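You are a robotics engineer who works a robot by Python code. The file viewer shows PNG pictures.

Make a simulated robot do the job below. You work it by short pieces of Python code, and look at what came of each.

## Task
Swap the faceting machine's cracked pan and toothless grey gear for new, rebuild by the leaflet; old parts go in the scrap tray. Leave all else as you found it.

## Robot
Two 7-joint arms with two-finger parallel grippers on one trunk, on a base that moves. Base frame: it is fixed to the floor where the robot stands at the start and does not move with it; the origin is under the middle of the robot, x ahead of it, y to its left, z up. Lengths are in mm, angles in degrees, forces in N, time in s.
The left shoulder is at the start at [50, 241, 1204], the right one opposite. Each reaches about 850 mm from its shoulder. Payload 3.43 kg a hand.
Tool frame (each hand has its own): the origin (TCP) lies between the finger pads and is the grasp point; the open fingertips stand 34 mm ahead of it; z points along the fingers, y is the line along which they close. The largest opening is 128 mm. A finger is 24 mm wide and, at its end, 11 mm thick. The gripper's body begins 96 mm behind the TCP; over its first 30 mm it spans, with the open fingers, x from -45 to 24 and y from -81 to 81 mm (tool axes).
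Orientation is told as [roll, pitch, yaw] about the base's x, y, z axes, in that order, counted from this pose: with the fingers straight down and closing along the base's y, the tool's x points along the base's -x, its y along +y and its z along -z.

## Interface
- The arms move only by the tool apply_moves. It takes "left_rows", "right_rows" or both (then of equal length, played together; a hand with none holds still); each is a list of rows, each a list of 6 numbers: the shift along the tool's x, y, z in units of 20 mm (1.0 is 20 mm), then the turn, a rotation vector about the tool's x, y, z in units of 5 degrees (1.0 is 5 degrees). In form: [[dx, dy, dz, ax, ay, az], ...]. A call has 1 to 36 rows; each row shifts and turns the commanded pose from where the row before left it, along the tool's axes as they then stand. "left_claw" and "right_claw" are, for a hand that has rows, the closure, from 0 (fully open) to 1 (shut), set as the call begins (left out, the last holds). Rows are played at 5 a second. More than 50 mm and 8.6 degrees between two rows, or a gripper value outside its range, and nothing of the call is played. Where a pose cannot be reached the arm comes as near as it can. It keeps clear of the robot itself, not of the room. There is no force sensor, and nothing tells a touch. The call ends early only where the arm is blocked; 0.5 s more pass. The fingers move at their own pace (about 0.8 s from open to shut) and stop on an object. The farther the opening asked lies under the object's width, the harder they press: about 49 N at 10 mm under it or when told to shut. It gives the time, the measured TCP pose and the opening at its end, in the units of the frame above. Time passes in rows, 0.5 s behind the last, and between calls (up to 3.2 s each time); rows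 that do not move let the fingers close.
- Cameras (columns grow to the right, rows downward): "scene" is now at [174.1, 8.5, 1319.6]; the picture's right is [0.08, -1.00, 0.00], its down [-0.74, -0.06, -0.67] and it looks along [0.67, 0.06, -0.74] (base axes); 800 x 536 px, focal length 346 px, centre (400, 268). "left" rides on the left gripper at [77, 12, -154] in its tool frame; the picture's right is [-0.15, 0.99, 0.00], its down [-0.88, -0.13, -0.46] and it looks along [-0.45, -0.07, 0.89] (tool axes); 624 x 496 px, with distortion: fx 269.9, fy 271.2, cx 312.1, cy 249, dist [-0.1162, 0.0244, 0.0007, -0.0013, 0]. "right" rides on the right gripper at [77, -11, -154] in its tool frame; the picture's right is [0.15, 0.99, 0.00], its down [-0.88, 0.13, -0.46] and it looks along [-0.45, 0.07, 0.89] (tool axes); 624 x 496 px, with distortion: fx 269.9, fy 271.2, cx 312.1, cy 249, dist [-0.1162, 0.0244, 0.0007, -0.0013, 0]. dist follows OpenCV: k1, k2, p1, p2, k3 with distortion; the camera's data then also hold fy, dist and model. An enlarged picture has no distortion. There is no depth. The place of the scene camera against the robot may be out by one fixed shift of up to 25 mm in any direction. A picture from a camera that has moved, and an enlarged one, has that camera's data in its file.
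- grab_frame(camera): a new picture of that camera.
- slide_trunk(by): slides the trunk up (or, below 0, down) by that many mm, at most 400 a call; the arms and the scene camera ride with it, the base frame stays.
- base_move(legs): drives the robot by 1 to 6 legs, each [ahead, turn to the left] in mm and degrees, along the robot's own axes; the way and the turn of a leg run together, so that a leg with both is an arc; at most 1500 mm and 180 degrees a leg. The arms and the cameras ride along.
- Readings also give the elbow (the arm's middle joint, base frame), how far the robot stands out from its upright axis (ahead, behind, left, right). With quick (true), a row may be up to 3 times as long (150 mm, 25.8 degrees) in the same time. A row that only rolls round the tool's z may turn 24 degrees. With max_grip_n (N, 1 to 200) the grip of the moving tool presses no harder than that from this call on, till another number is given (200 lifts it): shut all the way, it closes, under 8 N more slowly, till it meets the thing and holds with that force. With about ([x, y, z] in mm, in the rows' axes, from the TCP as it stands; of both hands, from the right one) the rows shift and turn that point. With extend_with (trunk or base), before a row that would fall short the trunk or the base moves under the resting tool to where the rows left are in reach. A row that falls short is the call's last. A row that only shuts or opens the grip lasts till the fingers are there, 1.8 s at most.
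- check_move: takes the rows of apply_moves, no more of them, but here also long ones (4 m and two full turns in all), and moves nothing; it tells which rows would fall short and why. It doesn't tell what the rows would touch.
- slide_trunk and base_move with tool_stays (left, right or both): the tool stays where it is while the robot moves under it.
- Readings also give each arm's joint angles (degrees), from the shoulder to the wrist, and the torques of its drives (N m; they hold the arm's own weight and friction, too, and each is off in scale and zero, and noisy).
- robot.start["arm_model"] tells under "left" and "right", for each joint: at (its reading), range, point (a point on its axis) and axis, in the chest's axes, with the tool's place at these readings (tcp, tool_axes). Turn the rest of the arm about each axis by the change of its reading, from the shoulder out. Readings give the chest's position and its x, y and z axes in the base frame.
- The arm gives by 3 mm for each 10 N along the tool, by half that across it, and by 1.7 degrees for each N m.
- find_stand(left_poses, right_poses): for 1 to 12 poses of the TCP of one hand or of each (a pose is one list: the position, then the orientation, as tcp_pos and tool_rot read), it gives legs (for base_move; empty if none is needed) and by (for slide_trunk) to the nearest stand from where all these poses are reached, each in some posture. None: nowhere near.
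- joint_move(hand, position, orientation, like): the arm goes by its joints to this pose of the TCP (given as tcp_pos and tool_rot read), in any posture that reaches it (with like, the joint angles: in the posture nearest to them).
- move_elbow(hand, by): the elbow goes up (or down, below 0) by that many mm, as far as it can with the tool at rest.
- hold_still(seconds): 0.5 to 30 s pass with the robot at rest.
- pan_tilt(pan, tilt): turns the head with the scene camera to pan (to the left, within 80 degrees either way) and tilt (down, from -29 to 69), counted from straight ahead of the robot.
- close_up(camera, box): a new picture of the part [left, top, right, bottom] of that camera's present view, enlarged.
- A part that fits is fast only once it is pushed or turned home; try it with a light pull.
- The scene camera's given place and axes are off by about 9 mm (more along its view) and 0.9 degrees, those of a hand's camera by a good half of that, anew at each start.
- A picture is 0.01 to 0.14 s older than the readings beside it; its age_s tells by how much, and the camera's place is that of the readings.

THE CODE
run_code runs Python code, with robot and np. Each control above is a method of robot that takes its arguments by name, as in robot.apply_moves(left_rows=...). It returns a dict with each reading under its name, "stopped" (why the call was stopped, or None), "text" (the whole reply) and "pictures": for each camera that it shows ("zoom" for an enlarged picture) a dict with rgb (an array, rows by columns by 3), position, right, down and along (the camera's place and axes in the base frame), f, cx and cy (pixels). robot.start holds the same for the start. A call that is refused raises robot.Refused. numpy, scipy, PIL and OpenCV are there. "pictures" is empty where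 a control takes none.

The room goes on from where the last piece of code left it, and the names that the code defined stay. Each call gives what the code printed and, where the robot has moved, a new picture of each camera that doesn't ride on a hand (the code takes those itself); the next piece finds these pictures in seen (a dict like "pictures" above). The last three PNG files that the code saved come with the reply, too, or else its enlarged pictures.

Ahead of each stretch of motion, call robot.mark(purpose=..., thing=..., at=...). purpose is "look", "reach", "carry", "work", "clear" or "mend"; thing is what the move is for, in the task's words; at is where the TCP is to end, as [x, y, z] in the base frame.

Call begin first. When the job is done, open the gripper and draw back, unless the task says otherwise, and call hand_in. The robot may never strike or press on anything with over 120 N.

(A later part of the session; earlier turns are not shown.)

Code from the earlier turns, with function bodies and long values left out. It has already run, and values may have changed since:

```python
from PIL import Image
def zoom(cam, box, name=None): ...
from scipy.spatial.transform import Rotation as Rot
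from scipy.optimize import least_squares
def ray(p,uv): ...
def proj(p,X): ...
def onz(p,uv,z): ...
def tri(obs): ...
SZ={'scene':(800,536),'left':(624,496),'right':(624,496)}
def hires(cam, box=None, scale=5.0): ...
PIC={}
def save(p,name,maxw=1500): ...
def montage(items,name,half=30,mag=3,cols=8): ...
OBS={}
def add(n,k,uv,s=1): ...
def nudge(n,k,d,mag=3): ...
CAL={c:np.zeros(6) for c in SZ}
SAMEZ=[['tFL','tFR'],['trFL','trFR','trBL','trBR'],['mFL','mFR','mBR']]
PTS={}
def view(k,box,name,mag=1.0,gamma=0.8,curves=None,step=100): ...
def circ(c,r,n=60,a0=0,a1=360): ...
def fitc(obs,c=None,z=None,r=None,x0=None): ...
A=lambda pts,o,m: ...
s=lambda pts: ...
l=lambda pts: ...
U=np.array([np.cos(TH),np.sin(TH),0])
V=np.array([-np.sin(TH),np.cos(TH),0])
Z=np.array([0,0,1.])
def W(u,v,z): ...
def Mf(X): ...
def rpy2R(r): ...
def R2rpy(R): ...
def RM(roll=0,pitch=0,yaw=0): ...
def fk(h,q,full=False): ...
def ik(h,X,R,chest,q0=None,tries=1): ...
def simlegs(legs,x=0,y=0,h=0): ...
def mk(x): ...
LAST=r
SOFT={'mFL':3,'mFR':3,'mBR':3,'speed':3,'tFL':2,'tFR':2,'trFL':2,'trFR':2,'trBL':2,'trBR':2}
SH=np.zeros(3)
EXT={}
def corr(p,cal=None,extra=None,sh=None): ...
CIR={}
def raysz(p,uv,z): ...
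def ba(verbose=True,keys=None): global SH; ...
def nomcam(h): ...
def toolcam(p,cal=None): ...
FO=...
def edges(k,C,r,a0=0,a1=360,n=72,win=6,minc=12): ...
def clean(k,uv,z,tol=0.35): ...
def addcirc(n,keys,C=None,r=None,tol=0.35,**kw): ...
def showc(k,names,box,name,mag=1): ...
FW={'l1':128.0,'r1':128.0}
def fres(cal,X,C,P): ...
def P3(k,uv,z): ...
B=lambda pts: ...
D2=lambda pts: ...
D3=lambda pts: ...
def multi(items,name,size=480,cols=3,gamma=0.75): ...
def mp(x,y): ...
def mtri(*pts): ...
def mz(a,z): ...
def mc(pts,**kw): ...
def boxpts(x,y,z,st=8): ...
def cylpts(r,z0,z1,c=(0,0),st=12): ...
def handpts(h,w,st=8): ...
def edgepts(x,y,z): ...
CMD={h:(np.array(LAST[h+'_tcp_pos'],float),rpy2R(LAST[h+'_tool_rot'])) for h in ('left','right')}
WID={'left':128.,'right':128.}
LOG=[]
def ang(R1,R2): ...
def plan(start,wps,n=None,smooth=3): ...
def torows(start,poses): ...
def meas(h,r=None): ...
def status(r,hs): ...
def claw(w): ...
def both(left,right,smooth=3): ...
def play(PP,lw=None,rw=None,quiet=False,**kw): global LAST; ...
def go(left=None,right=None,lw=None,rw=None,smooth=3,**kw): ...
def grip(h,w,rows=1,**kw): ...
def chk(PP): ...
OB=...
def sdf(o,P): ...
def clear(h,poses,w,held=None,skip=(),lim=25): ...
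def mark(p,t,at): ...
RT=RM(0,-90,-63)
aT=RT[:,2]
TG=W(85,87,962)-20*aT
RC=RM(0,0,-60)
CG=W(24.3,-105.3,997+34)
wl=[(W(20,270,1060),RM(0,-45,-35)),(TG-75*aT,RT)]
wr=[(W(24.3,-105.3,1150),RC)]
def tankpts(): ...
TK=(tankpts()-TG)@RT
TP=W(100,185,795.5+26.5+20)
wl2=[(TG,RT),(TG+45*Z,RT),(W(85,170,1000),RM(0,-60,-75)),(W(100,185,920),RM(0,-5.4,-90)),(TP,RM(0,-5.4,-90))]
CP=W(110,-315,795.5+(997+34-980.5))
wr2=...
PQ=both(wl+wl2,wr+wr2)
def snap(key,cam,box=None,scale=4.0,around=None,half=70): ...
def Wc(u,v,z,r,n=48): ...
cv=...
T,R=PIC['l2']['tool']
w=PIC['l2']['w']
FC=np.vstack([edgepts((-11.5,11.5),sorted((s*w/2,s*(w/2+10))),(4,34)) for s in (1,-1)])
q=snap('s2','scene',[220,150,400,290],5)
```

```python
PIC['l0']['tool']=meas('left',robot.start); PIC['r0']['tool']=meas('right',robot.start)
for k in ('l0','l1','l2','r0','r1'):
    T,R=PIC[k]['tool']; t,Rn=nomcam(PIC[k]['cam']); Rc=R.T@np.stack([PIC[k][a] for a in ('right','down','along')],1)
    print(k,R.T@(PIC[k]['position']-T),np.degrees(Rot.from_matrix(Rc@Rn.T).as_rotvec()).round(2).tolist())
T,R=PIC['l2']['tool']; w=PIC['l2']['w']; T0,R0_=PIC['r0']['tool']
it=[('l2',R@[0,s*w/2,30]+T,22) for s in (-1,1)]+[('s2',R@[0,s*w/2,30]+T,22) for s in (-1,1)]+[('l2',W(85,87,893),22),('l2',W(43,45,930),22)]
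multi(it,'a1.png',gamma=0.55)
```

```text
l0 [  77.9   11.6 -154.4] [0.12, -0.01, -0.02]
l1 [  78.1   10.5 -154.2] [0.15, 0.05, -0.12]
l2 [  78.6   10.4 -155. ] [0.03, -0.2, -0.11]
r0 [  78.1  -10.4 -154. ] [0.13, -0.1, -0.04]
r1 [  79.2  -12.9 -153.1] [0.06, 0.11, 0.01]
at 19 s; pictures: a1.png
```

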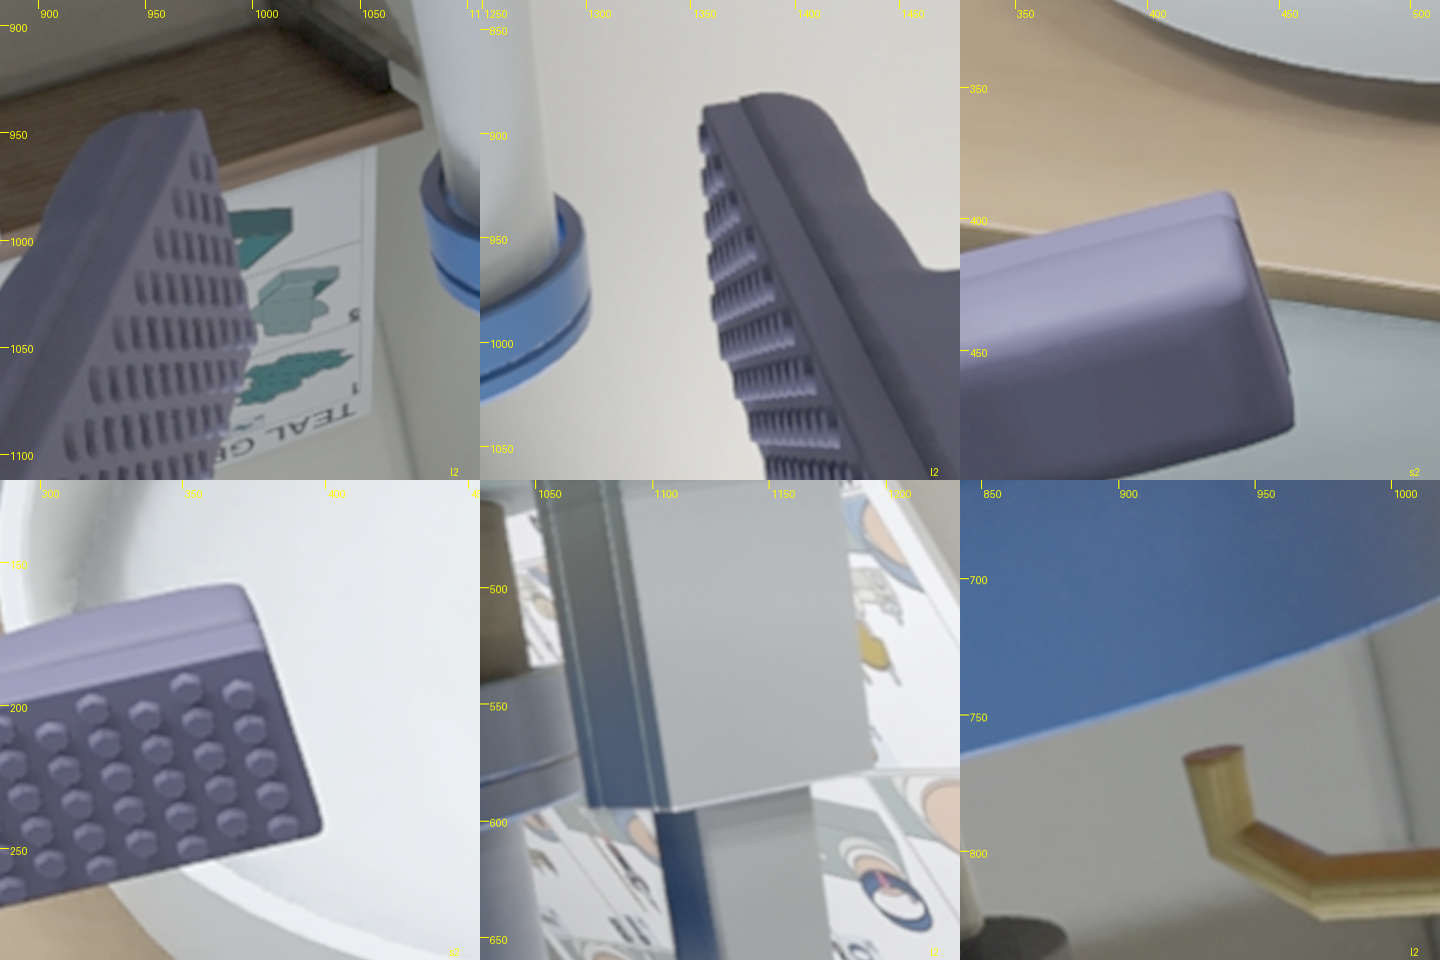

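```python
FO['l2']=[((1,-1),mp(201,110)[1]),((-1,-1),mp(257,343)[1]),((1,1),mp(702,106)[1])]; FW['l2']=72.0
SF=[('s2','l2',72.,(-1,1),mp(263,648)[1]),('s2','l2',72.,(1,1),mp(324,834)[1]),('s2','l2',72.,(-1,-1),mp(1232,189)[1]),
    ('s0','r0',128.,(1,1),np.array([357,496])/1.5+[1150,0]),('s0','r0',128.,(-1,1),np.array([420,350])/1.5+[1150,0]),
    ('s0','r0',128.,(1,-1),np.array([777-600,572])/1.5+[2550,20]),('s0','r0',128.,(-1,-1),np.array([685-600,412])/1.5+[2550,20])]
for n,X,ks_,a in [('sockFL',W(75.4,97.5,893.5),('s1','l0','l1','r1'),(672,811)),('sockFR',W(75.6,76.6,893.6),('s1','l0','l1'),(587,807)),('noz',W(42.8,45.1,928.7),('s0','s1','l0','l1','r1'),(1214,755))]:
    for k in ks_: add(n,k,proj(corr(PIC[k]),X)[0])
    add(n,'l2',mp(*a)[1]); SOFT[n]=1.5
SOFT['noz']=4
CIR['lid']['obs']['l2']=A([(1150,710),(1215,699),(1100,700),(1260,679)],[130,400],1.1)
CIR['ringo']['obs']['l2']=A([(280,487),(600,453),(900,378),(1000,333),(215,478)],[130,400],1.1)
def nomcam(h):
    sg=1 if h=='left' else -1
    R=np.array([[-0.1465*sg,0.9892,0.0],[-0.8819,-0.1302*sg,-0.4535],[-0.4485,-0.0665*sg,0.8913]]).T
    u,s,vt=np.linalg.svd(R); return np.array([NOMX,11.2*sg,-154.1]),u@vt
NOMX=78.1
def tool_of(q,cal=None):
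    """tool pose from a corrected hand picture"""
    t=toolcam(q,cal); Rt=np.stack([t[a] for a in ('right','down','along')],1); Rw=np.stack([q[a] for a in ('right','down','along')],1)
    R=Rw@Rt.T; return q['position']-R@t['position'],R
def cres(p,uv,C):
    f=lambda a:np.linalg.norm(raysz(p,a,C[2])[0][:,:2]-C[:2],axis=1)-C[3]
    a=f(uv); g=np.hypot(f(uv+[.2,0])-a,f(uv+[0,.2])-a)/.2; return a/g
FG=np.array([11.55,0.5,34.]); SAME={'s2':'s1'}
def ba(verbose=True,show=()):
    global SH,FG
    names=[n for n in OBS if len(OBS[n])>1]; cn=[n for n in CIR if CIR[n]['obs']]
    allk={k for n in names for k in OBS[n]}|{k for n in cn for k in CIR[n]['obs']}|{a[0] for a in SF}|{a[1] for a in SF}
    keys=sorted({SAME.get(k,k) for k in allk})
    X0=np.array([tri([(corr(PIC[k]),uv) for k,uv in OBS[n].items()])[0] for n in names])
    cams=list(SZ); a=24; b=a+6*len(keys); c_=b+3*len(names)
    def res(x,rep=False):
        cal={c:x[6*i:6*i+6] for i,c in enumerate(cams)}; sh=x[18:21]; fg=x[21:24]; E=x[a:b].reshape(-1,6); X=x[b:c_].reshape(-1,3); C=x[c_:].reshape(-1,4)
        P={k:corr(PIC[k],cal,E[keys.index(SAME.get(k,k))],sh) for k in allk}; r=[]
        for n,Xn in zip(names,X):
            for k,uv in OBS[n].items(): r.append((proj(P[k],Xn)[0]-uv)/(1.0*SOFT.get(n,1)))
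        for n,Cn in zip(cn,C):
            for k,uv in CIR[n]['obs'].items(): r.append(cres(P[k],uv,Cn)*min(0.7,np.sqrt(8/len(uv))))
        for g in SAMEZ:
            z=np.array([X[names.index(n),2] for n in g]); r.append((z-z.mean())/0.3)
        r.append(cal['scene']/[4.5,4.5,7,.55,.55,.55]); r.append(sh/12)
        for c in ('left','right'): r.append(cal[c]/[3,3,5,.32,.32,.32])
        for i,k in enumerate(keys): r.append(E[i]/PIC[k]['sig'])
        f1=np.array([(proj(toolcam(PIC[k],cal),[sx*fg[0],sy*(FW[k]/2+fg[1]),fg[2]])[0]-uv) for k in FO for (sx,sy),uv in FO[k]]); r.append(f1.ravel()/1.5)
        f2=[]
        for ks_,kh,w,(sx,sy),uv in SF:
            T,R=tool_of(P[kh],cal); f2.append((proj(P[ks_],T+R@[sx*fg[0],sy*(w/2+fg[1]),fg[2]])[0]-uv)/(3 if ks_=='s0' else 1.5))
        r.append(np.ravel(f2)); r.append([(fg[1]-0.5)/0.7,(fg[2]-34)/0.7])
        if rep: print('finger res',f1.ravel(),np.ravel(f2))
        return np.concatenate(r)
    x0=np.r_[np.concatenate([CAL[c] for c in cams]),SH,FG,np.concatenate([EXT.get(k,np.zeros(6)) for k in keys]),X0.ravel(),np.ravel([CIR[n]['x'] for n in cn])]
    s=least_squares(res,x0,loss='soft_l1',f_scale=1.5,x_scale='jac',max_nfev=30); res(s.x,True)
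    sd=np.sqrt(np.diag(np.linalg.pinv(s.jac.T@s.jac)))
    for i,c in enumerate(cams): CAL[c]=s.x[6*i:6*i+6].copy(); print(c,np.round(CAL[c],2).tolist(),np.round(sd[6*i:6*i+6],2).tolist())
    SH=s.x[18:21].copy(); FG=s.x[21:24].copy(); print('shift',SH,'finger',FG.round(2).tolist(),'cost',round(s.cost,1))
    for i,k in enumerate(keys): EXT[k]=s.x[a+6*i:a+6*i+6].copy(); print(' ',k,np.round(EXT[k],2).tolist())
    for k in SAME: EXT[k]=EXT[SAME[k]]
    for n,Xn,e in zip(names,s.x[b:c_].reshape(-1,3),sd[b:c_].reshape(-1,3)):
        PTS[n]=Xn
        if verbose or n in show: print(n,Mf(Xn),e,[round(float(np.linalg.norm(proj(corr(PIC[k]),Xn)[0]-uv)),1) for k,uv in OBS[n].items()])
    for n,Cn,e in zip(cn,s.x[c_:].reshape(-1,4),sd[c_:].reshape(-1,4)):
        CIR[n]['x']=Cn.copy(); print(n,Mf(Cn[:3]),round(Cn[3],2),e,{k:round(float(np.sqrt(np.mean(cres(corr(PIC[k]),uv,Cn)**2))),1) for k,uv in CIR[n]['obs'].items()})
ba(False,['tFL','tFR','sockFL','sockFR','noz','nut','gear','bFL'])
```

```text
finger res [ 0.5 -0.4  2.   0.5 -0.8 -0.1 -0.3  0.2  0.2  0.9 -1.  -0.9 -0.6 -0.4  0.3  1.1 -0.2  0.3 -0.2 -1.8  0.2  0.2] [-0.2 -0.6  0.  -0.  -1.1  0.6 -0.4  0.5 -0.3  0.2  0.4  0.1 -0.  -0. ]
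scene [-2.26, -0.25, 13.58, -0.39, 0.63, -0.6] [4.59, 3.72, 6.05, 0.09, 0.08, 0.08]
left [1.35, 2.54, -11.73, -0.32, -0.24, -0.17] [0.35, 0.44, 0.75, 0.09, 0.08, 0.06]
right [3.86, 0.36, 2.69, 0.09, 0.01, -0.14] [0.34, 0.45, 0.7, 0.1, 0.08, 0.07]
shift [ 5.6 12.1 -3.4] finger [11.82, 1.29, 33.87] cost 65.1
  l0 [-0.41, -1.02, 0.21, -0.06, 0.01, 0.0]
  l1 [0.41, -0.19, -0.07, 0.0, -0.03, -0.03]
  l2 [-0.25, -0.29, -0.46, 0.03, 0.01, -0.05]
  r0 [-0.18, 0.17, 0.18, 0.05, 0.1, 0.02]
  r1 [0.4, 2.24, 0.12, 0.01, -0.1, 0.02]
  s0 [0.4, -0.16, 0.15, -0.01, -0.0, -0.01]
  s1 [-0.35, 0.24, -0.16, -0.01, 0.01, 0.01]
tFL [-129.5  311.5  799.6] [0.7 0.9 1.1] [1.7, 0.8, 1.5, 1.4, 1.9, 2.1]
tFR [-127.9 -627.5  799.6] [1.  1.4 1.1] [0.1, 0.9, 1.0, 1.3]
nut [ -1.9   1.4 929.7] [0.5 0.5 0.7] [0.4, 0.8, 0.4, 0.4, 0.4]
bFL [145.  295.4 808. ] [0.9 0.8 1.1] [1.2, 0.3, 0.6, 1.2, 0.4]
gear [ 158.8 -199.3  806.4] [0.9 1.  1.4] [0.3, 0.3]
sockFL [ 74.1  97.8 897.6] [0.6 0.6 0.7] [0.5, 0.3, 0.8, 0.6, 1.3]
sockFR [ 74.4  76.9 897.4] [0.6 0.6 0.7] [0.9, 0.6, 0.6, 1.4]
noz [ 42.   45.5 932.3] [0.8 0.8 1. ] [0.8, 0.2, 0.2, 1.0, 0.3, 1.1]
lap [ -1.9   1.4 906.8] 75.66 [0.5 0.5 0.7 0.1] {'s0': 0.3, 'l0': 0.2, 's1': 0.3, 'l1': 0.5, 'r1': 0.2}
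ringo [ -1.9   1.4 920.7] 90.73 [0.5 0.5 0.7 0.1] {'s0': 0.5, 'l0': 0.3, 's1': 0.6, 'l1': 0.3, 'r1': 0.6, 'l2': 2.7}
ringi [ -2.    1.4 920.2] 86.88 [0.5 0.5 0.7 0.1] {'s0': 0.3, 'l0': 0.3, 's1': 0.3, 'l1': 0.4, 'r1': 1.1}
lid [ 84.   87.4 995.8] 28.42 [0.5 0.5 0.6 0.1] {'s0': 0.2, 's1': 0.3, 'l1': 0.3, 'r1': 0.2, 'l2': 3.4}
ogear [  23.3 -105.2  984. ] 26.91 [0.5 0.5 0.6 0.1] {'s0': 0.3, 's1': 0.3, 'r0': 0.2, 'r1': 0.3, 'l1': 0.4}
chuck [  23.5 -104.9 1045.9] 8.9 [0.5 0.5 0.6 0.1] {'s0': 0.3, 's1': 0.6, 'r0': 0.2, 'r1': 0.9}
npan [260.7 178.7 846.3] 94.91 [0.9 0.6 0.9 0.2] {'s0': 0.2, 's1': 0.3, 'l1': 0.2, 'r1': 0.2}
at 19 s; pictures: none, as the robot has not moved
```

```python
O0=np.r_[CIR['lap']['x'][:2],0]
def shiftob(o,d):
    if o[0]=='b': return ('b',)+tuple((a+e,b+e) for (a,b),e in zip(o[1:],d))
    if o[0]=='c': return ('c',(o[1][0]+d[0],o[1][1]+d[1]),o[2],(o[3][0]+d[2],o[3][1]+d[2]))
    return o
OB={n:shiftob(o,(0.9,-1.1,4.1)) for n,o in OB.items()}
def tpose(k): return tool_of(corr(PIC[k]))
def off(k):
    T,R=tpose(k); c,S=PIC[k]['cmd']; e=np.degrees(Rot.from_matrix(R@S.T).as_rotvec())
    print(k,'tool',Mf(T),'minus cmd',Mf(T)-Mf(c),'rot',np.round([e@U,e@V,e[2]],2).tolist()); return T-c
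dL=off('l2')
print('tank',Mf(CIR['lid']['x'][:3]))
TG=W(85.9,86.0,965.5)-20*aT
go(left=[(TG-dL,RT,16)],lw=72)
q=snap('l3','left',[150,60,470,330]); save(q,'a1.png',900); print(q['rgb'].shape)
```

```text
l2 tool [ 43.4 167.9 963.6] minus cmd [-0.4 -2.3  1.6] rot [-0.5, -0.03, 0.22]
tank [ 86.   86.  995.8]
NOTE ["left joints allow a turn about the tool's z of: [90.0, -280.0]"]
left at [ 77.6 103.9 965.7] off [ 0.5 -2.3  1.8] rot [-0.19, 0.05, 0.2] w 72.1 q [0, 17, 9, 102, 102, -68, -74] tq [8.5, 3.6, 1.0, 5.6, 1.0, 0.4, -0.1]
t 20.5 chest [-394.5  -51.1 1203.7]  
(1174, 1440, 3)
at 21 s; pictures: scene, a1.png
```

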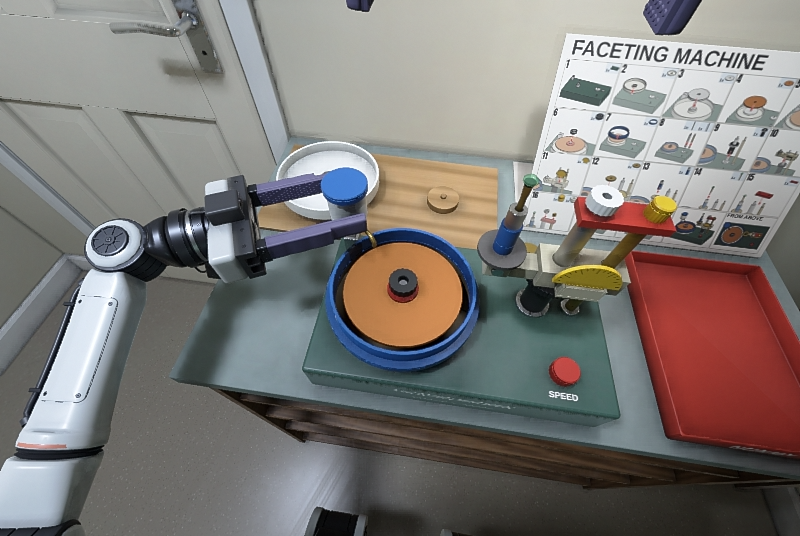

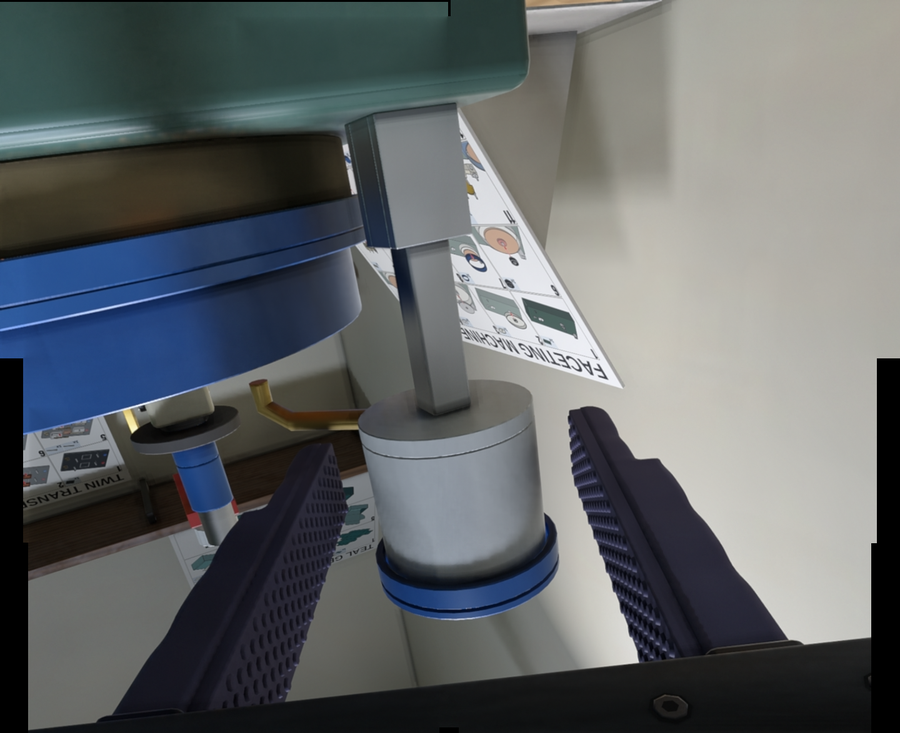

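```python
e=edges('l3',W(86,86,942.3),24.3,win=8); c,r_,er=fitc([('l3',clean('l3',e,942.3,0.5))],z=942.3); T,R=tpose('l3'); print(len(e),Mf(c),r_,er,'in tool',R.T@(c-T))
mark('reach','drip tank',TG)
grip('left',0)
TANK_CMD=CMD['left']
q=snap('l4','left',[150,60,470,330])
mark('work','drip tank',TG+10*Z)
go(left=[(CMD['left'][0]+10*Z,RT,3)],smooth=2)
q=snap('l5','left',[150,60,470,330])
Image.fromarray(np.hstack([PIC['l4']['rgb'][:1150,400:1100],PIC['l5']['rgb'][:1150,400:1100]])).resize((980,805)).save('a1.png')
```

```text
55 [ 87.2  84.3 942.3] 25.5 0.23 in tool [22.2  0.4 21.5]
NOTE ["left joints allow a turn about the tool's z of: [90.0, -280.0]"]
left at [ 77.8 104.3 965.9] off [ 0.6 -1.9  2. ] rot [-0.3, 0.05, 0.1] w 49.0 q [0, 17, 9, 102, 102, -69, -75] tq [8.4, 3.8, 1.2, 5.3, 1.0, 0.3, -0.1]
t 21.8 chest [-394.4  -51.1 1203.7]  
NOTE ["left joints allow a turn about the tool's z of: [100.0, -280.0]"]
left at [ 76.7 105.2 975.3] off [-0.5 -0.9  1.4] rot [-0.2, 0.03, -0.1] w 49.0 q [1, 18, 9, 103, 102, -68, -73] tq [9.3, 4.0, 2.5, 5.5, 1.2, 0.4, -0.1]
t 23.1 chest [-394.4  -51.1 1203.7]
at 23 s; pictures: scene, a1.png
```

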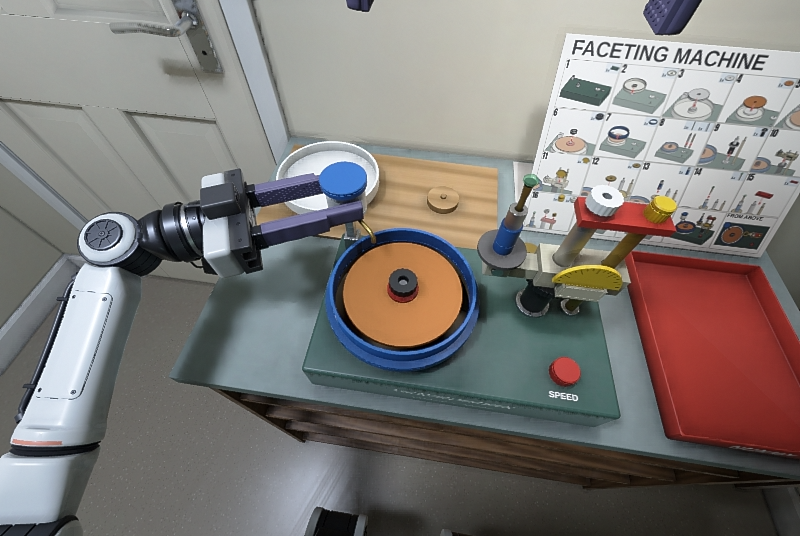

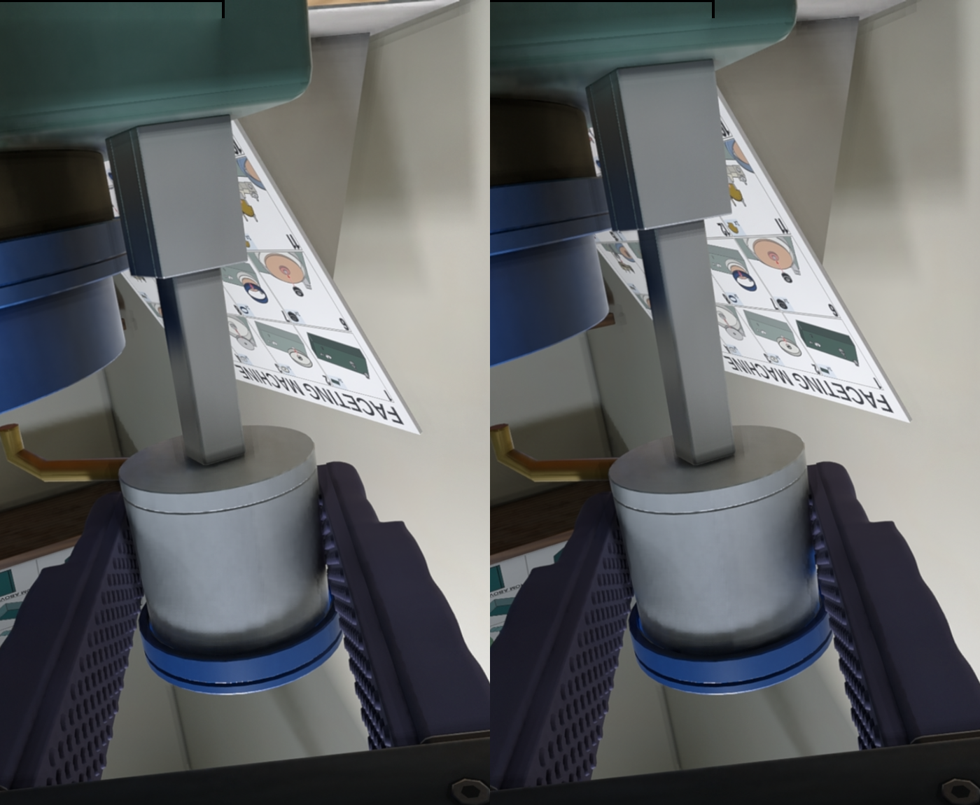

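```python
import re
_play=play
def status(r,hs):
    for h in hs:
        p,R=meas(h,r); c,S=CMD[h]; e=np.degrees(Rot.from_matrix(R@S.T).as_rotvec())
        print(h,'at',Mf(p),'off',Mf(p)-Mf(c),'rot',np.round([e@U,e@V,e[2]],2).tolist(),'w',r[h+'_width'],'q',np.round(r[h+'_joint angles']).astype(int).tolist(),'tq',np.round(r[h+'_joint torques'],1).tolist(),'t',r['time_s'],r['stopped'] or '')
def play(PP,lw=None,rw=None,quiet=False,**kw):
    global LAST
    n=len(next(iter(PP.values()))); k=int(np.ceil(n/36)); cuts=np.linspace(0,n,k+1).astype(int)
    for a,b in zip(cuts[:-1],cuts[1:]):
        args=dict(kw)
        for h,w in (('left',lw),('right',rw)):
            if h in PP:
                args[h+'_rows']=torows(CMD[h],PP[h][a:b])
                if w is not None: args[h+'_claw']=claw(w); WID[h]=w
        r=robot.apply_moves(**args); LAST=r
        for h in PP: CMD[h]=PP[h][b-1]
        LOG.append((dict(CMD),{k_:v for k_,v in r.items() if k_!='pictures'}))
        extra=[l_ for l_ in r['text'].split('\n') if not any(l_.startswith(s_) for s_ in ('time_s','left_','right_','trunk travel','robot x','stands out','chest','head pan','left joints allow','right joints allow'))]
        if extra: print('NOTE',extra)
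        if abs(r['chest position'][2]-1203.7)>1: print('chest',r['chest position'])
        if r['stopped'] or any('short' in e for e in extra): status(r,PP); raise RuntimeError('stopped')
    if not quiet: status(r,PP)
    return r
mark('carry','drip tank',TG+42*Z)
go(left=[(TANK_CMD[0]+42*Z,RT,10)],smooth=2)
q=snap('l6','left',[150,20,470,330]); view('l6',[300,0,1200,1100],'a1.png',1.0,0.7); off('l6')
```

```text
left at [  77.3  105.8 1006.8] off [ 0.1 -0.3  0.9] rot [-0.29, 0.07, 0.1] w 49.0 q [2, 19, 9, 108, 101, -68, -66] tq [9.0, 4.3, 1.3, 5.4, 1.1, 0.5, -0.1] t 24.4 
l6 tool [  76.2  105.7 1007.8] minus cmd [-1.  -0.4  1.8] rot [-0.26, -0.01, 0.0]
at 24 s; pictures: scene, a1.png
```

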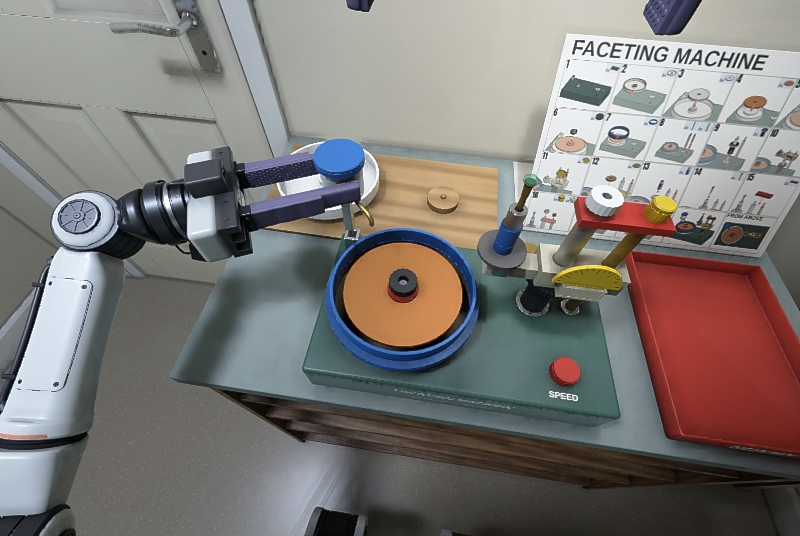

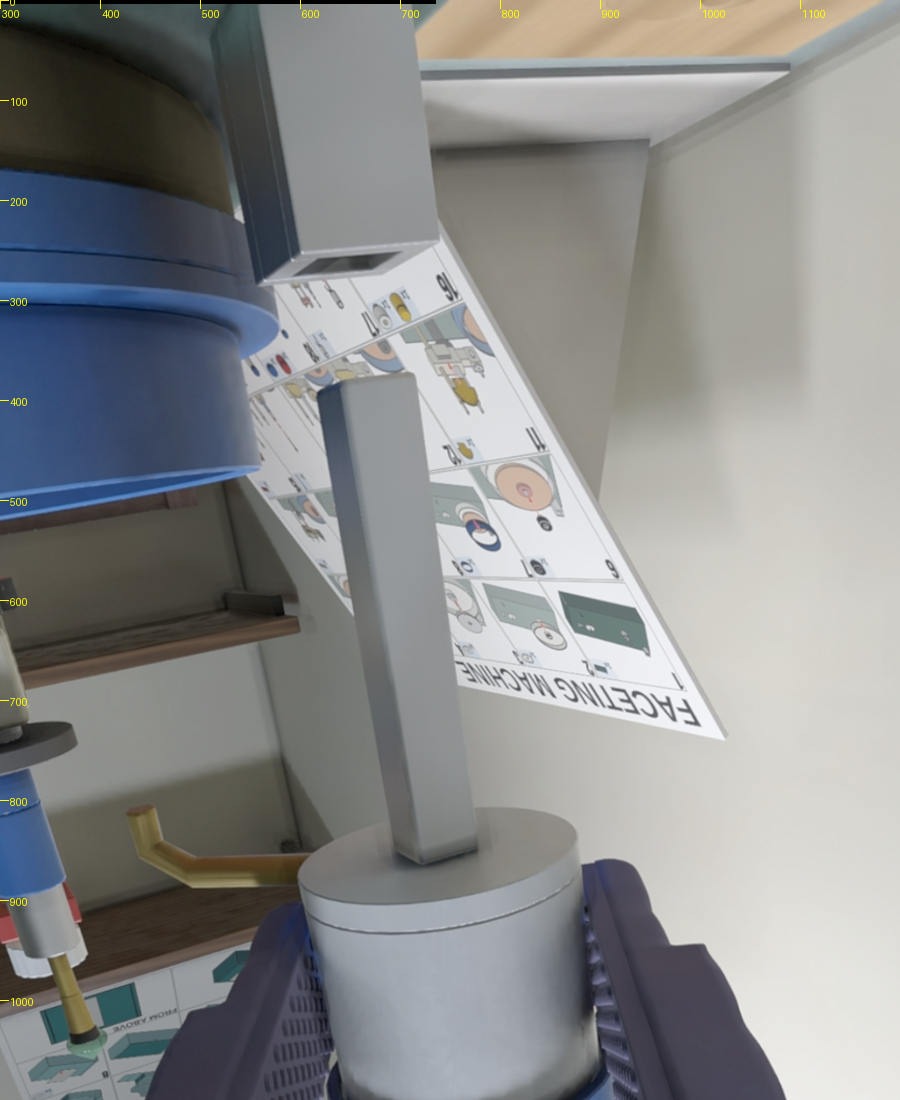

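```python
def tankpts():
    P=np.vstack([cylpts(25,942.3,987,(86,86),8),cylpts(28.5,987,996,(86,86),8),boxpts((80,92),(80,92),(871,942),6),np.linspace([68,68,945],[44,44,939],8),[[44,44,930]]])
    return np.array([W(*p) for p in P])
TK=(tankpts()-TG)@RT
RP=RM(0,-4.5,-90); TP=W(100,187,845)
wl=[(W(80,135,1015),RM(0,-75,-68)),(W(90,175,975),RM(0,-40,-80)),(W(100,187,885),RP),(TP+8*Z,RP,16),(TP,RP,4)]
PP=both(wl,None); chk(PP); clear('left',PP['left'],49,TK,skip=['tank','table'])
mark('carry','drip tank',TP)
play(PP)
q=snap('l7','left',[130,20,490,330],3); save(q,'a1.png',900); off('l7')
```

```text
20 rows: every row is in reach
left clearance [(11.5, 'fing', 'board', 19), (13.6, 'held', 'socket', 0), (19.7, 'held', 'ring', 0), (22.0, 'held', 'board', 19), (24.3, 'fing', 'npan', 19)]
chest [194.4, 292.3, 1201.0]
left at [ 99.4 186.2 846.5] off [-0.6 -0.8  1.5] rot [-0.2, 0.2, -0.22] w 49.0 q [46, 37, -46, 89, 59, -99, -54] tq [13.6, 2.9, 3.9, 2.5, -0.1, 0.3, -0.1] t 28.6 
l7 tool [ 98.9 185.2 847.1] minus cmd [-1.1 -1.8  2.1] rot [-0.39, 0.19, -0.25]
at 29 s; pictures: scene, a1.png
```

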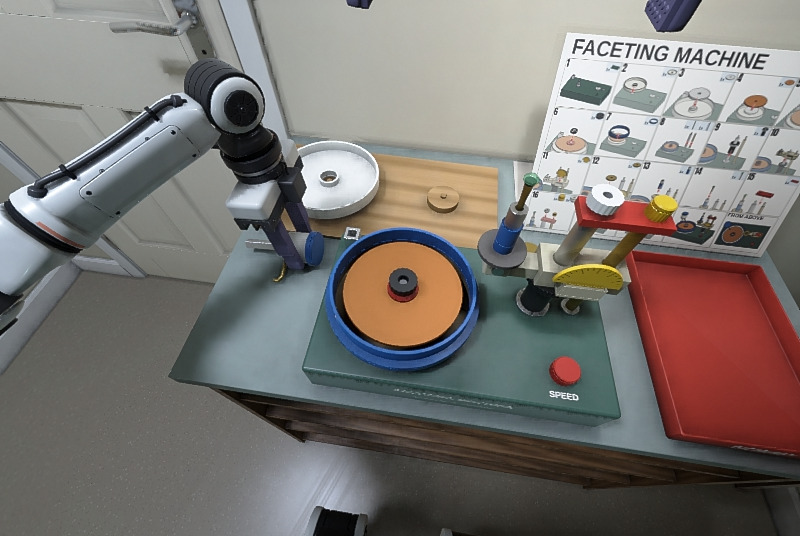

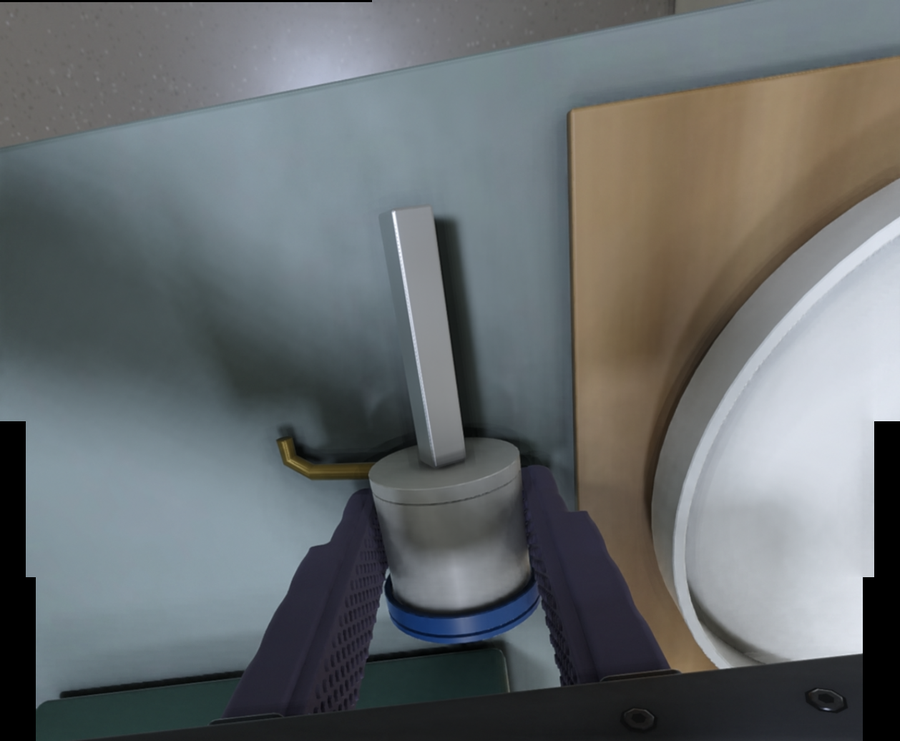

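```python
TP=TP-1.2*Z
go(left=[(TP,RP,2)],smooth=1)
TANK_PARK=CMD['left']
mark('clear','drip tank',TP)
grip('left',64,2)
q=snap('l8','left',[130,20,490,330],3); save(q,'a1.png',900)
```

```text
chest [194.1, 292.2, 1201.0]
left at [ 99.4 186.2 846.4] off [-0.6 -0.8  2.6] rot [-0.2, 0.1, -0.21] w 49.0 q [46, 37, -46, 89, 59, -99, -54] tq [12.4, 2.6, 3.1, 2.2, -0.1, 0.3, -0.1] t 29.0 
chest [194.4, 292.3, 1200.9]
left at [ 99.7 186.4 844. ] off [-0.3 -0.6  0.2] rot [-0.2, 0.1, -0.21] w 63.9 q [46, 37, -46, 89, 59, -98, -54] tq [13.9, 3.7, 4.3, 3.5, 0.1, 0.1, 0.0] t 30.0
at 30 s; pictures: scene, a1.png
```

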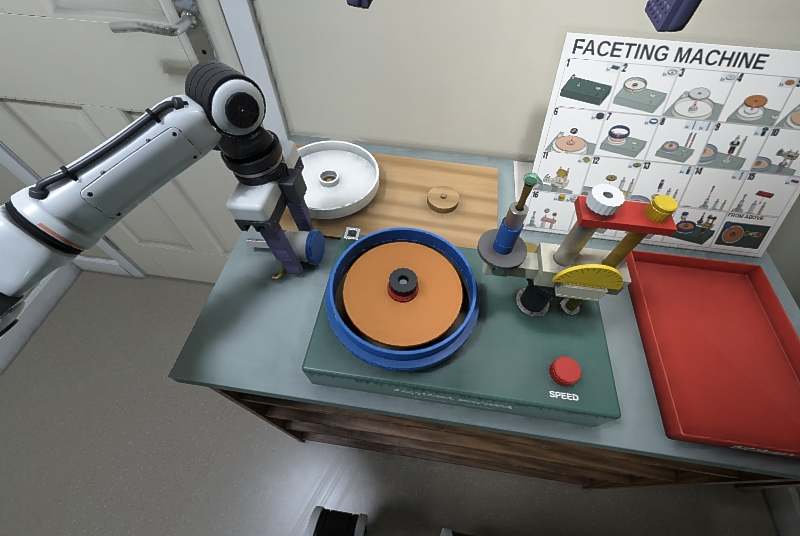

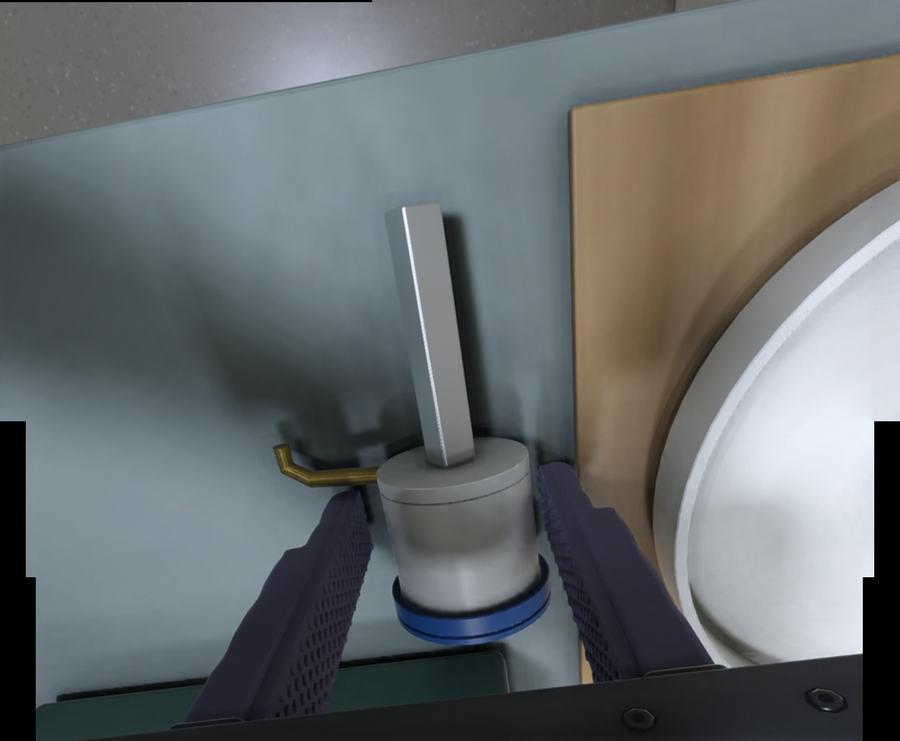

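```python
q=snap('l9','left',[130,20,490,330],3); save(q,'a1.png',900); print(robot.grab_frame(camera='left')['text'][:200])
```

```text
taken
at 30 s; pictures: a1.png
```

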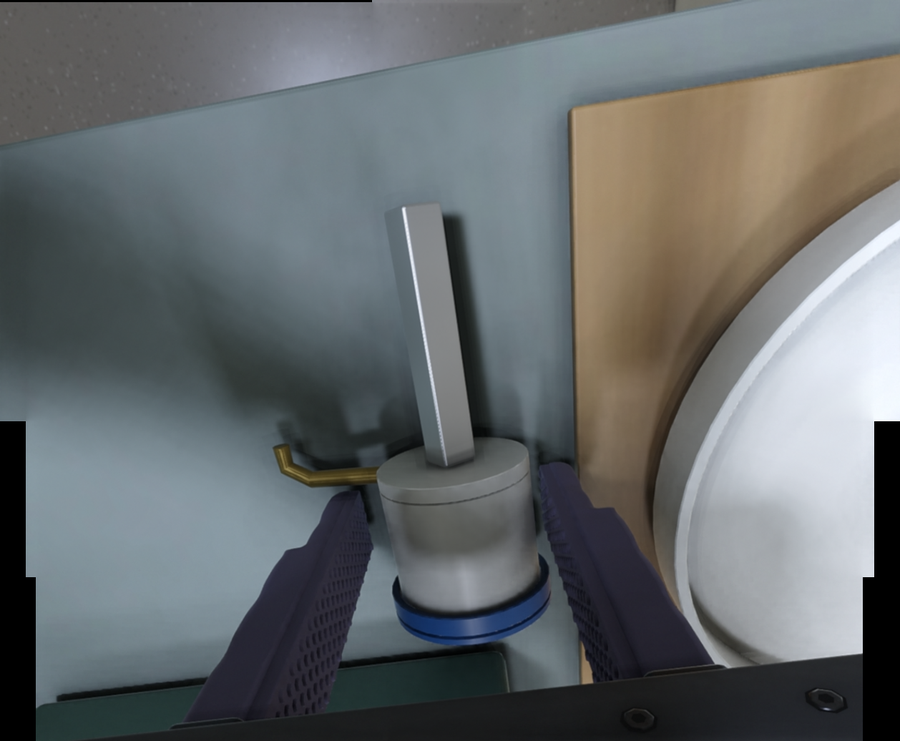

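```python
del OB['tank']; OB['tank']=('b',(40,132),(152,284),(800,858))
RC=RM(0,0,-60); CG=W(25.3,-106.4,1001+34)
wl=[(TP+55*Z,RP,22),(W(20,200,1010),RM(0,0,-50))]
wr=[(CG+105*Z,RC)]
PP=both(wl,wr); chk(PP); clear('right',PP['right'],45)
mark('reach','chuck with dop',CG)
play(PP,rw=42)
q=snap('r2','right',[130,60,500,330],4); save(q,'a1.png',1100); print(q['rgb'].shape); dR=off('r2')
```

```text
12 rows: every row is in reach
right clearance [(21.2, 'fing', 'chuck', 11)]
left at [  22.2  199.4 1011.6] off [ 2.2 -0.6  1.6] rot [-0.06, 0.08, -0.1] w 63.9 q [77, 54, -66, 114, 88, -106, 7] tq [12.6, 1.2, 5.1, -0.3, 0.1, -0.1, -0.1] t 33.1 
right at [  24.8 -106.3 1138.1] off [-0.5  0.1 -1.9] rot [-0.1, 0.17, 0.1] w 41.9 q [121, 21, -98, 93, 120, -92, 131] tq [11.4, 1.7, 6.3, -3.0, -0.0, 0.1, 0.1] t 33.1 
(1196, 1673, 3)
r2 tool [  23.9 -108.5 1138.5] minus cmd [-1.4 -2.1 -1.5] rot [-0.15, 0.18, 0.19]
at 33 s; pictures: scene, a1.png
```

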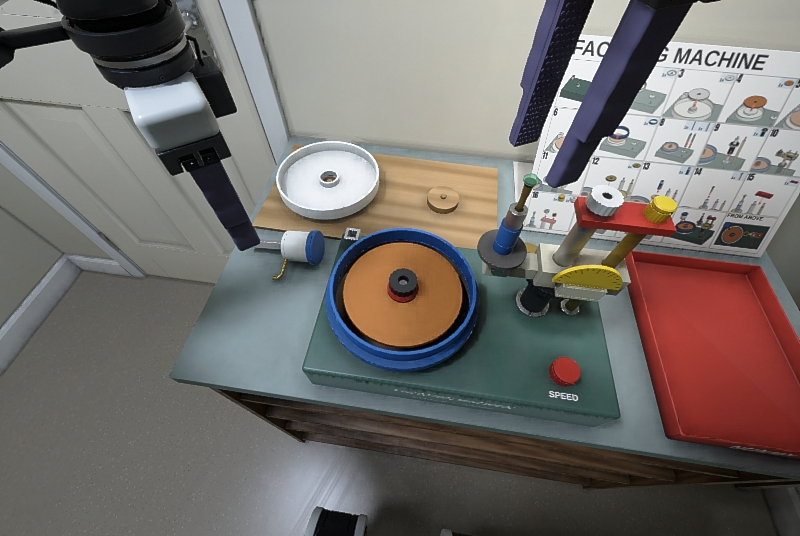

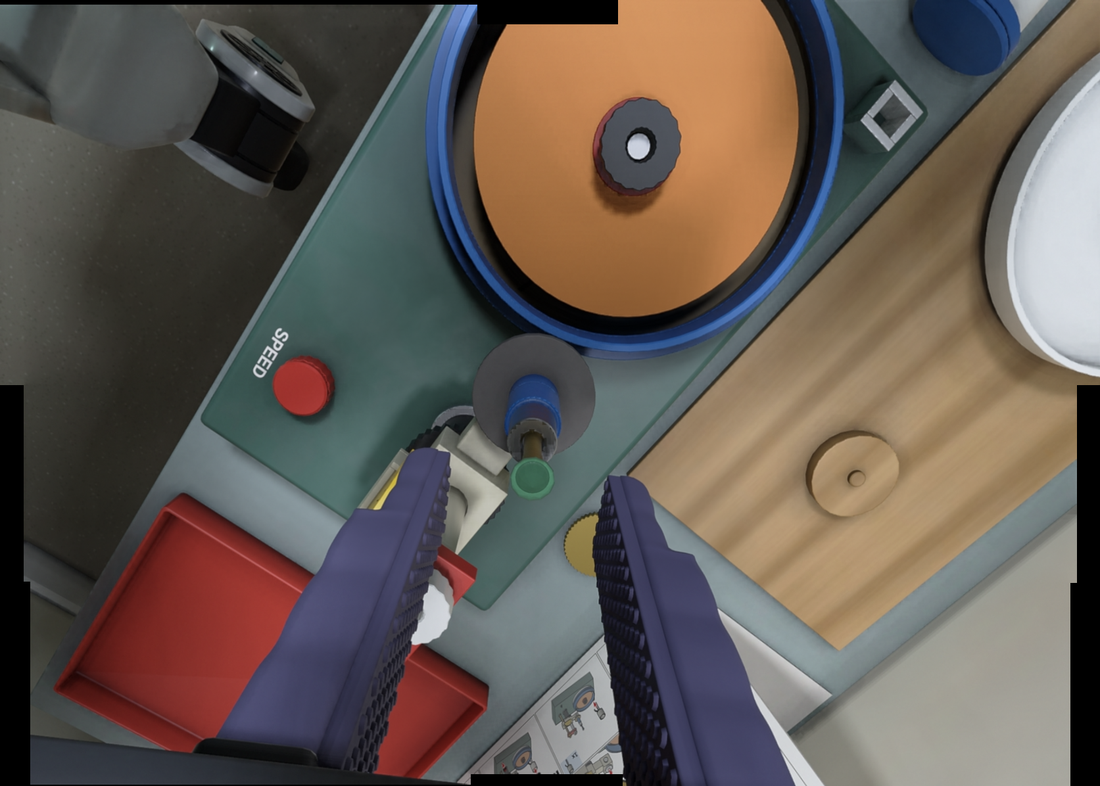

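```python
def reg(k,names,pts=(),win=(14,5),store=False,tol=0.35,quiet=False):
    """refine a picture's pose from known circles (and points: (X,uv))"""
    EXT.setdefault(k,np.zeros(6))
    for w in win:
        E={}
        for n in names:
            C=CIR[n]['x']; e=edges(k,C[:3],C[3],win=w)
            if len(e)>12: E[n]=clean(k,e,C[2],tol)
        def res(x):
            p=corr(PIC[k],extra=x)
            return np.concatenate([cres(p,E[n],CIR[n]['x'])*min(0.7,np.sqrt(12/len(E[n]))) for n in E]+[proj(p,X)[0]-uv for X,uv in pts]+[x/np.array([1.2,1.2,1.2,.1,.1,.1])])
        s=least_squares(res,EXT[k],loss='soft_l1',f_scale=1.0); EXT[k]=s.x
    p=corr(PIC[k])
    if not quiet: print(k,'ext',np.round(s.x,2).tolist(),{n:(len(E[n]),round(float(np.sqrt(np.mean(cres(p,E[n],CIR[n]['x'])**2))),2)) for n in E})
    if store:
        for n in E: CIR[n]['obs'][k]=E[n]
    return E
E=reg('r2',['lap','ringo','ogear','npan'],store=True); dR=off('r2')
T,R=tpose('r2'); w=42
it=[('r2',R@[0,s*w/2,30]+T,22) for s in (-1,1)]+[('r2',PTS[n],15,[PTS[n][None]]) for n in ('peg','bBR','sockFL','nut')]
multi(it,'a1.png',400,gamma=0.55)
```

```text
r2 ext [0.95, 0.63, 0.15, 0.25, 0.14, -0.03] {'lap': (53, 0.42), 'ringo': (45, 0.64), 'ogear': (51, 1.01), 'npan': (25, 0.26)}
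r2 tool [  24.3 -107.2 1138.3] minus cmd [-1.  -0.8 -1.7] rot [0.08, 0.35, 0.17]
at 33 s; pictures: a1.png
```

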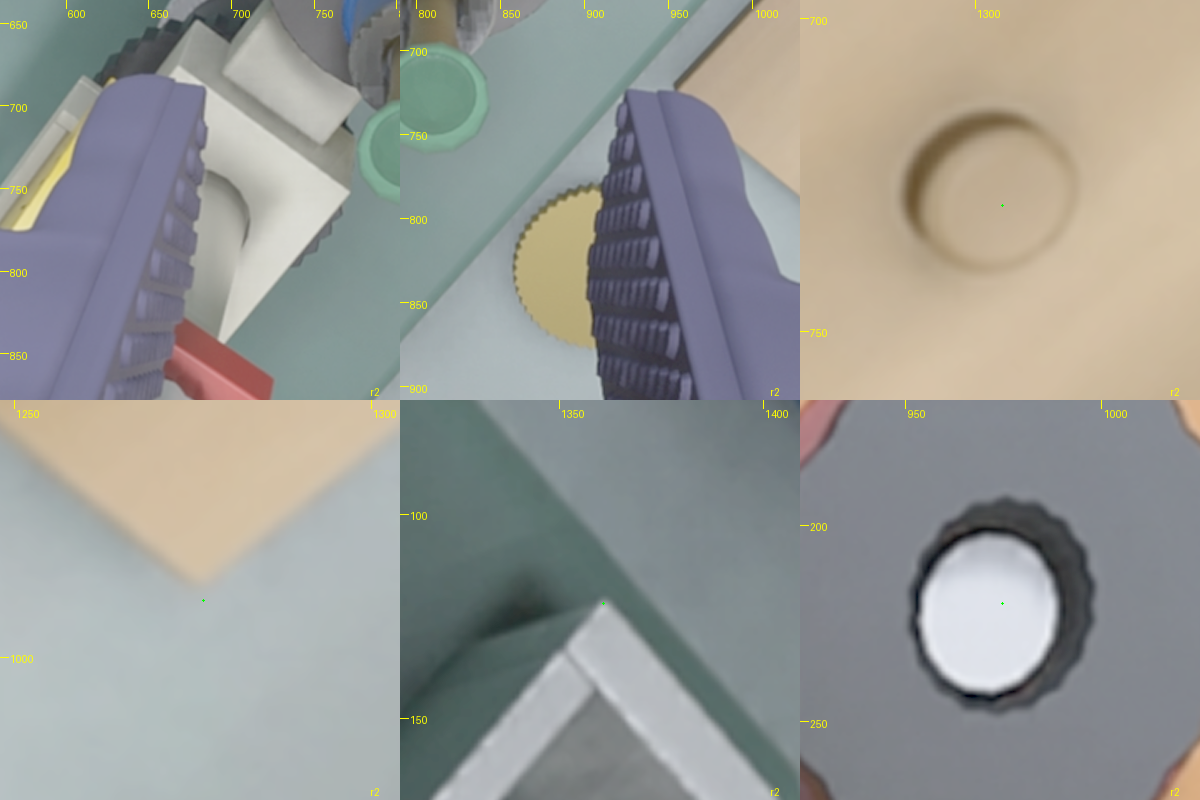

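```python
FO['r2']=[((1,-1),mp(206,86)[1]),((1,1),mp(625,90)[1])]; FW['r2']=42.0
for n,a in (('peg',(1000,197)),('bBR',(202,586)),('sockFL',(604,600)),('nut',(1002,605))): add(n,'r2',mp(*a)[1])
ba(False,['tFL','gear','peg'])
O0=np.r_[CIR['lap']['x'][:2],0]
dR=off('r2'); GX=Mf(CIR['ogear']['x'][:3]); print(GX, Mf(CIR['chuck']['x'][:3]))
```

```text
finger res [ 0.6 -0.4  2.1  0.5 -0.7 -0.1 -0.2  0.2  0.3  1.1 -0.9 -0.8 -1.3 -0.3 -0.3  1.1  0.   0.3 -0.  -1.8  0.1  0.3 -1.3  0.3  2.7 -0.5] [-0.2 -0.5 -0.   0.  -1.2  0.5 -0.3  0.4 -0.2  0.1  0.2  0.1 -0.1 -0. ]
scene [-2.25, -0.25, 13.73, -0.39, 0.64, -0.61] [4.58, 3.72, 6.04, 0.08, 0.08, 0.08]
left [1.36, 2.46, -11.47, -0.32, -0.24, -0.17] [0.35, 0.43, 0.73, 0.09, 0.08, 0.06]
right [3.98, 0.46, 2.77, 0.14, -0.01, -0.14] [0.3, 0.4, 0.67, 0.09, 0.07, 0.06]
shift [ 5.5 11.9 -3.4] finger [11.81, 1.24, 33.98] cost 76.8
  l0 [-0.42, -1.29, 0.24, -0.07, 0.01, 0.0]
  l1 [0.38, -0.44, -0.04, -0.01, -0.03, -0.03]
  l2 [-0.26, -0.53, -0.56, 0.04, 0.01, -0.06]
  r0 [-0.29, -0.02, 0.17, 0.05, 0.06, 0.02]
  r1 [0.26, 1.85, -0.01, 0.02, -0.15, 0.03]
  r2 [0.29, 1.0, 0.15, 0.11, 0.03, -0.01]
  s0 [0.4, -0.09, 0.18, -0.01, 0.0, -0.01]
  s1 [-0.35, 0.17, -0.19, -0.0, 0.01, 0.01]
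tFL [-127.4  309.6  799.5] [0.7 0.9 1.1] [1.8, 0.8, 1.4, 1.3, 2.0, 2.1]
peg [258.8 -42.9 826.2] [1.  0.7 1.2] [0.3, 0.3, 0.5, 0.4]
gear [ 160.7 -201.   806.3] [0.8 1.  1.4] [0.3, 0.3]
lap [  0.1  -0.4 906.7] 75.65 [0.5 0.5 0.7 0.1] {'s0': 0.3, 'l0': 0.2, 's1': 0.3, 'l1': 0.5, 'r1': 0.2, 'r2': 0.4}
ringo [  0.1  -0.4 920.5] 90.73 [0.4 0.5 0.7 0.1] {'s0': 0.5, 'l0': 0.3, 's1': 0.6, 'l1': 0.3, 'r1': 0.6, 'l2': 2.8, 'r2': 0.6}
ringi [ -0.   -0.4 920.1] 86.87 [0.5 0.5 0.7 0.1] {'s0': 0.4, 'l0': 0.3, 's1': 0.3, 'l1': 0.4, 'r1': 1.1}
lid [ 86.   85.7 995.6] 28.42 [0.5 0.5 0.6 0.1] {'s0': 0.2, 's1': 0.3, 'l1': 0.3, 'r1': 0.2, 'l2': 3.4}
ogear [  25.2 -106.9  984. ] 26.95 [0.4 0.5 0.6 0.1] {'s0': 0.3, 's1': 0.4, 'r0': 0.3, 'r1': 0.4, 'l1': 0.4, 'r2': 1.0}
chuck [  25.5 -106.6 1045.9] 8.89 [0.4 0.5 0.6 0.1] {'s0': 0.3, 's1': 0.6, 'r0': 0.2, 'r1': 0.9}
npan [262.8 176.9 846.1] 94.89 [0.8 0.6 0.9 0.2] {'s0': 0.2, 's1': 0.3, 'l1': 0.2, 'r1': 0.3, 'r2': 0.2}
r2 tool [  23.9 -106.8 1138.5] minus cmd [-1.3 -0.8 -1.5] rot [-0.04, 0.22, 0.18]
[  25.2 -106.5  984. ] [  25.4 -106.2 1045.9]
at 33 s; pictures: none, as the robot has not moved
```

```python
CG=W(25.3,-106.4,1001+34)
mark('reach','chuck with dop',CG)
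go(right=[(CG-dR+25*Z,RC,25),(CG-dR,RC,10)])
q=snap('r3','right',[200,100,420,320],5)
grip('right',0)
CHUCK_CMD=CMD['right']
q=snap('r4','right',[200,100,420,320],5)
mark('work','chuck with dop',CG+8*Z)
go(right=[(CHUCK_CMD[0]+8*Z,RC,3)],smooth=2)
q=snap('r5','right',[200,100,420,320],5)
Image.fromarray(np.hstack([PIC[k]['rgb'][100:1050,300:850] for k in ('r3','r4','r5')])).resize((1237,712)).save('a1.png')
```

```text
right at [  25.6 -104.  1035.1] off [-1.   1.6 -1.4] rot [-0.06, 0.31, 0.2] w 41.9 q [113, 21, -105, 101, 110, -81, 134] tq [11.9, 1.2, 6.4, -2.3, 0.0, 0.0, 0.1] t 35.2 
right at [  25.8 -104.  1035. ] off [-0.8  1.6 -1.5] rot [-0.06, 0.31, 0.2] w 20.4 q [113, 21, -105, 101, 110, -81, 134] tq [11.8, 0.8, 6.2, -2.2, 0.0, -0.1, 0.1] t 35.9 
right at [  25.6 -105.6 1039.5] off [-1. -0. -5.] rot [0.52, 0.3, 0.2] w 20.4 q [113, 22, -104, 101, 111, -81, 134] tq [14.7, 1.1, 8.5, -2.9, 0.0, -0.2, 0.1] t 37.0
at 37 s; pictures: scene, a1.png
```

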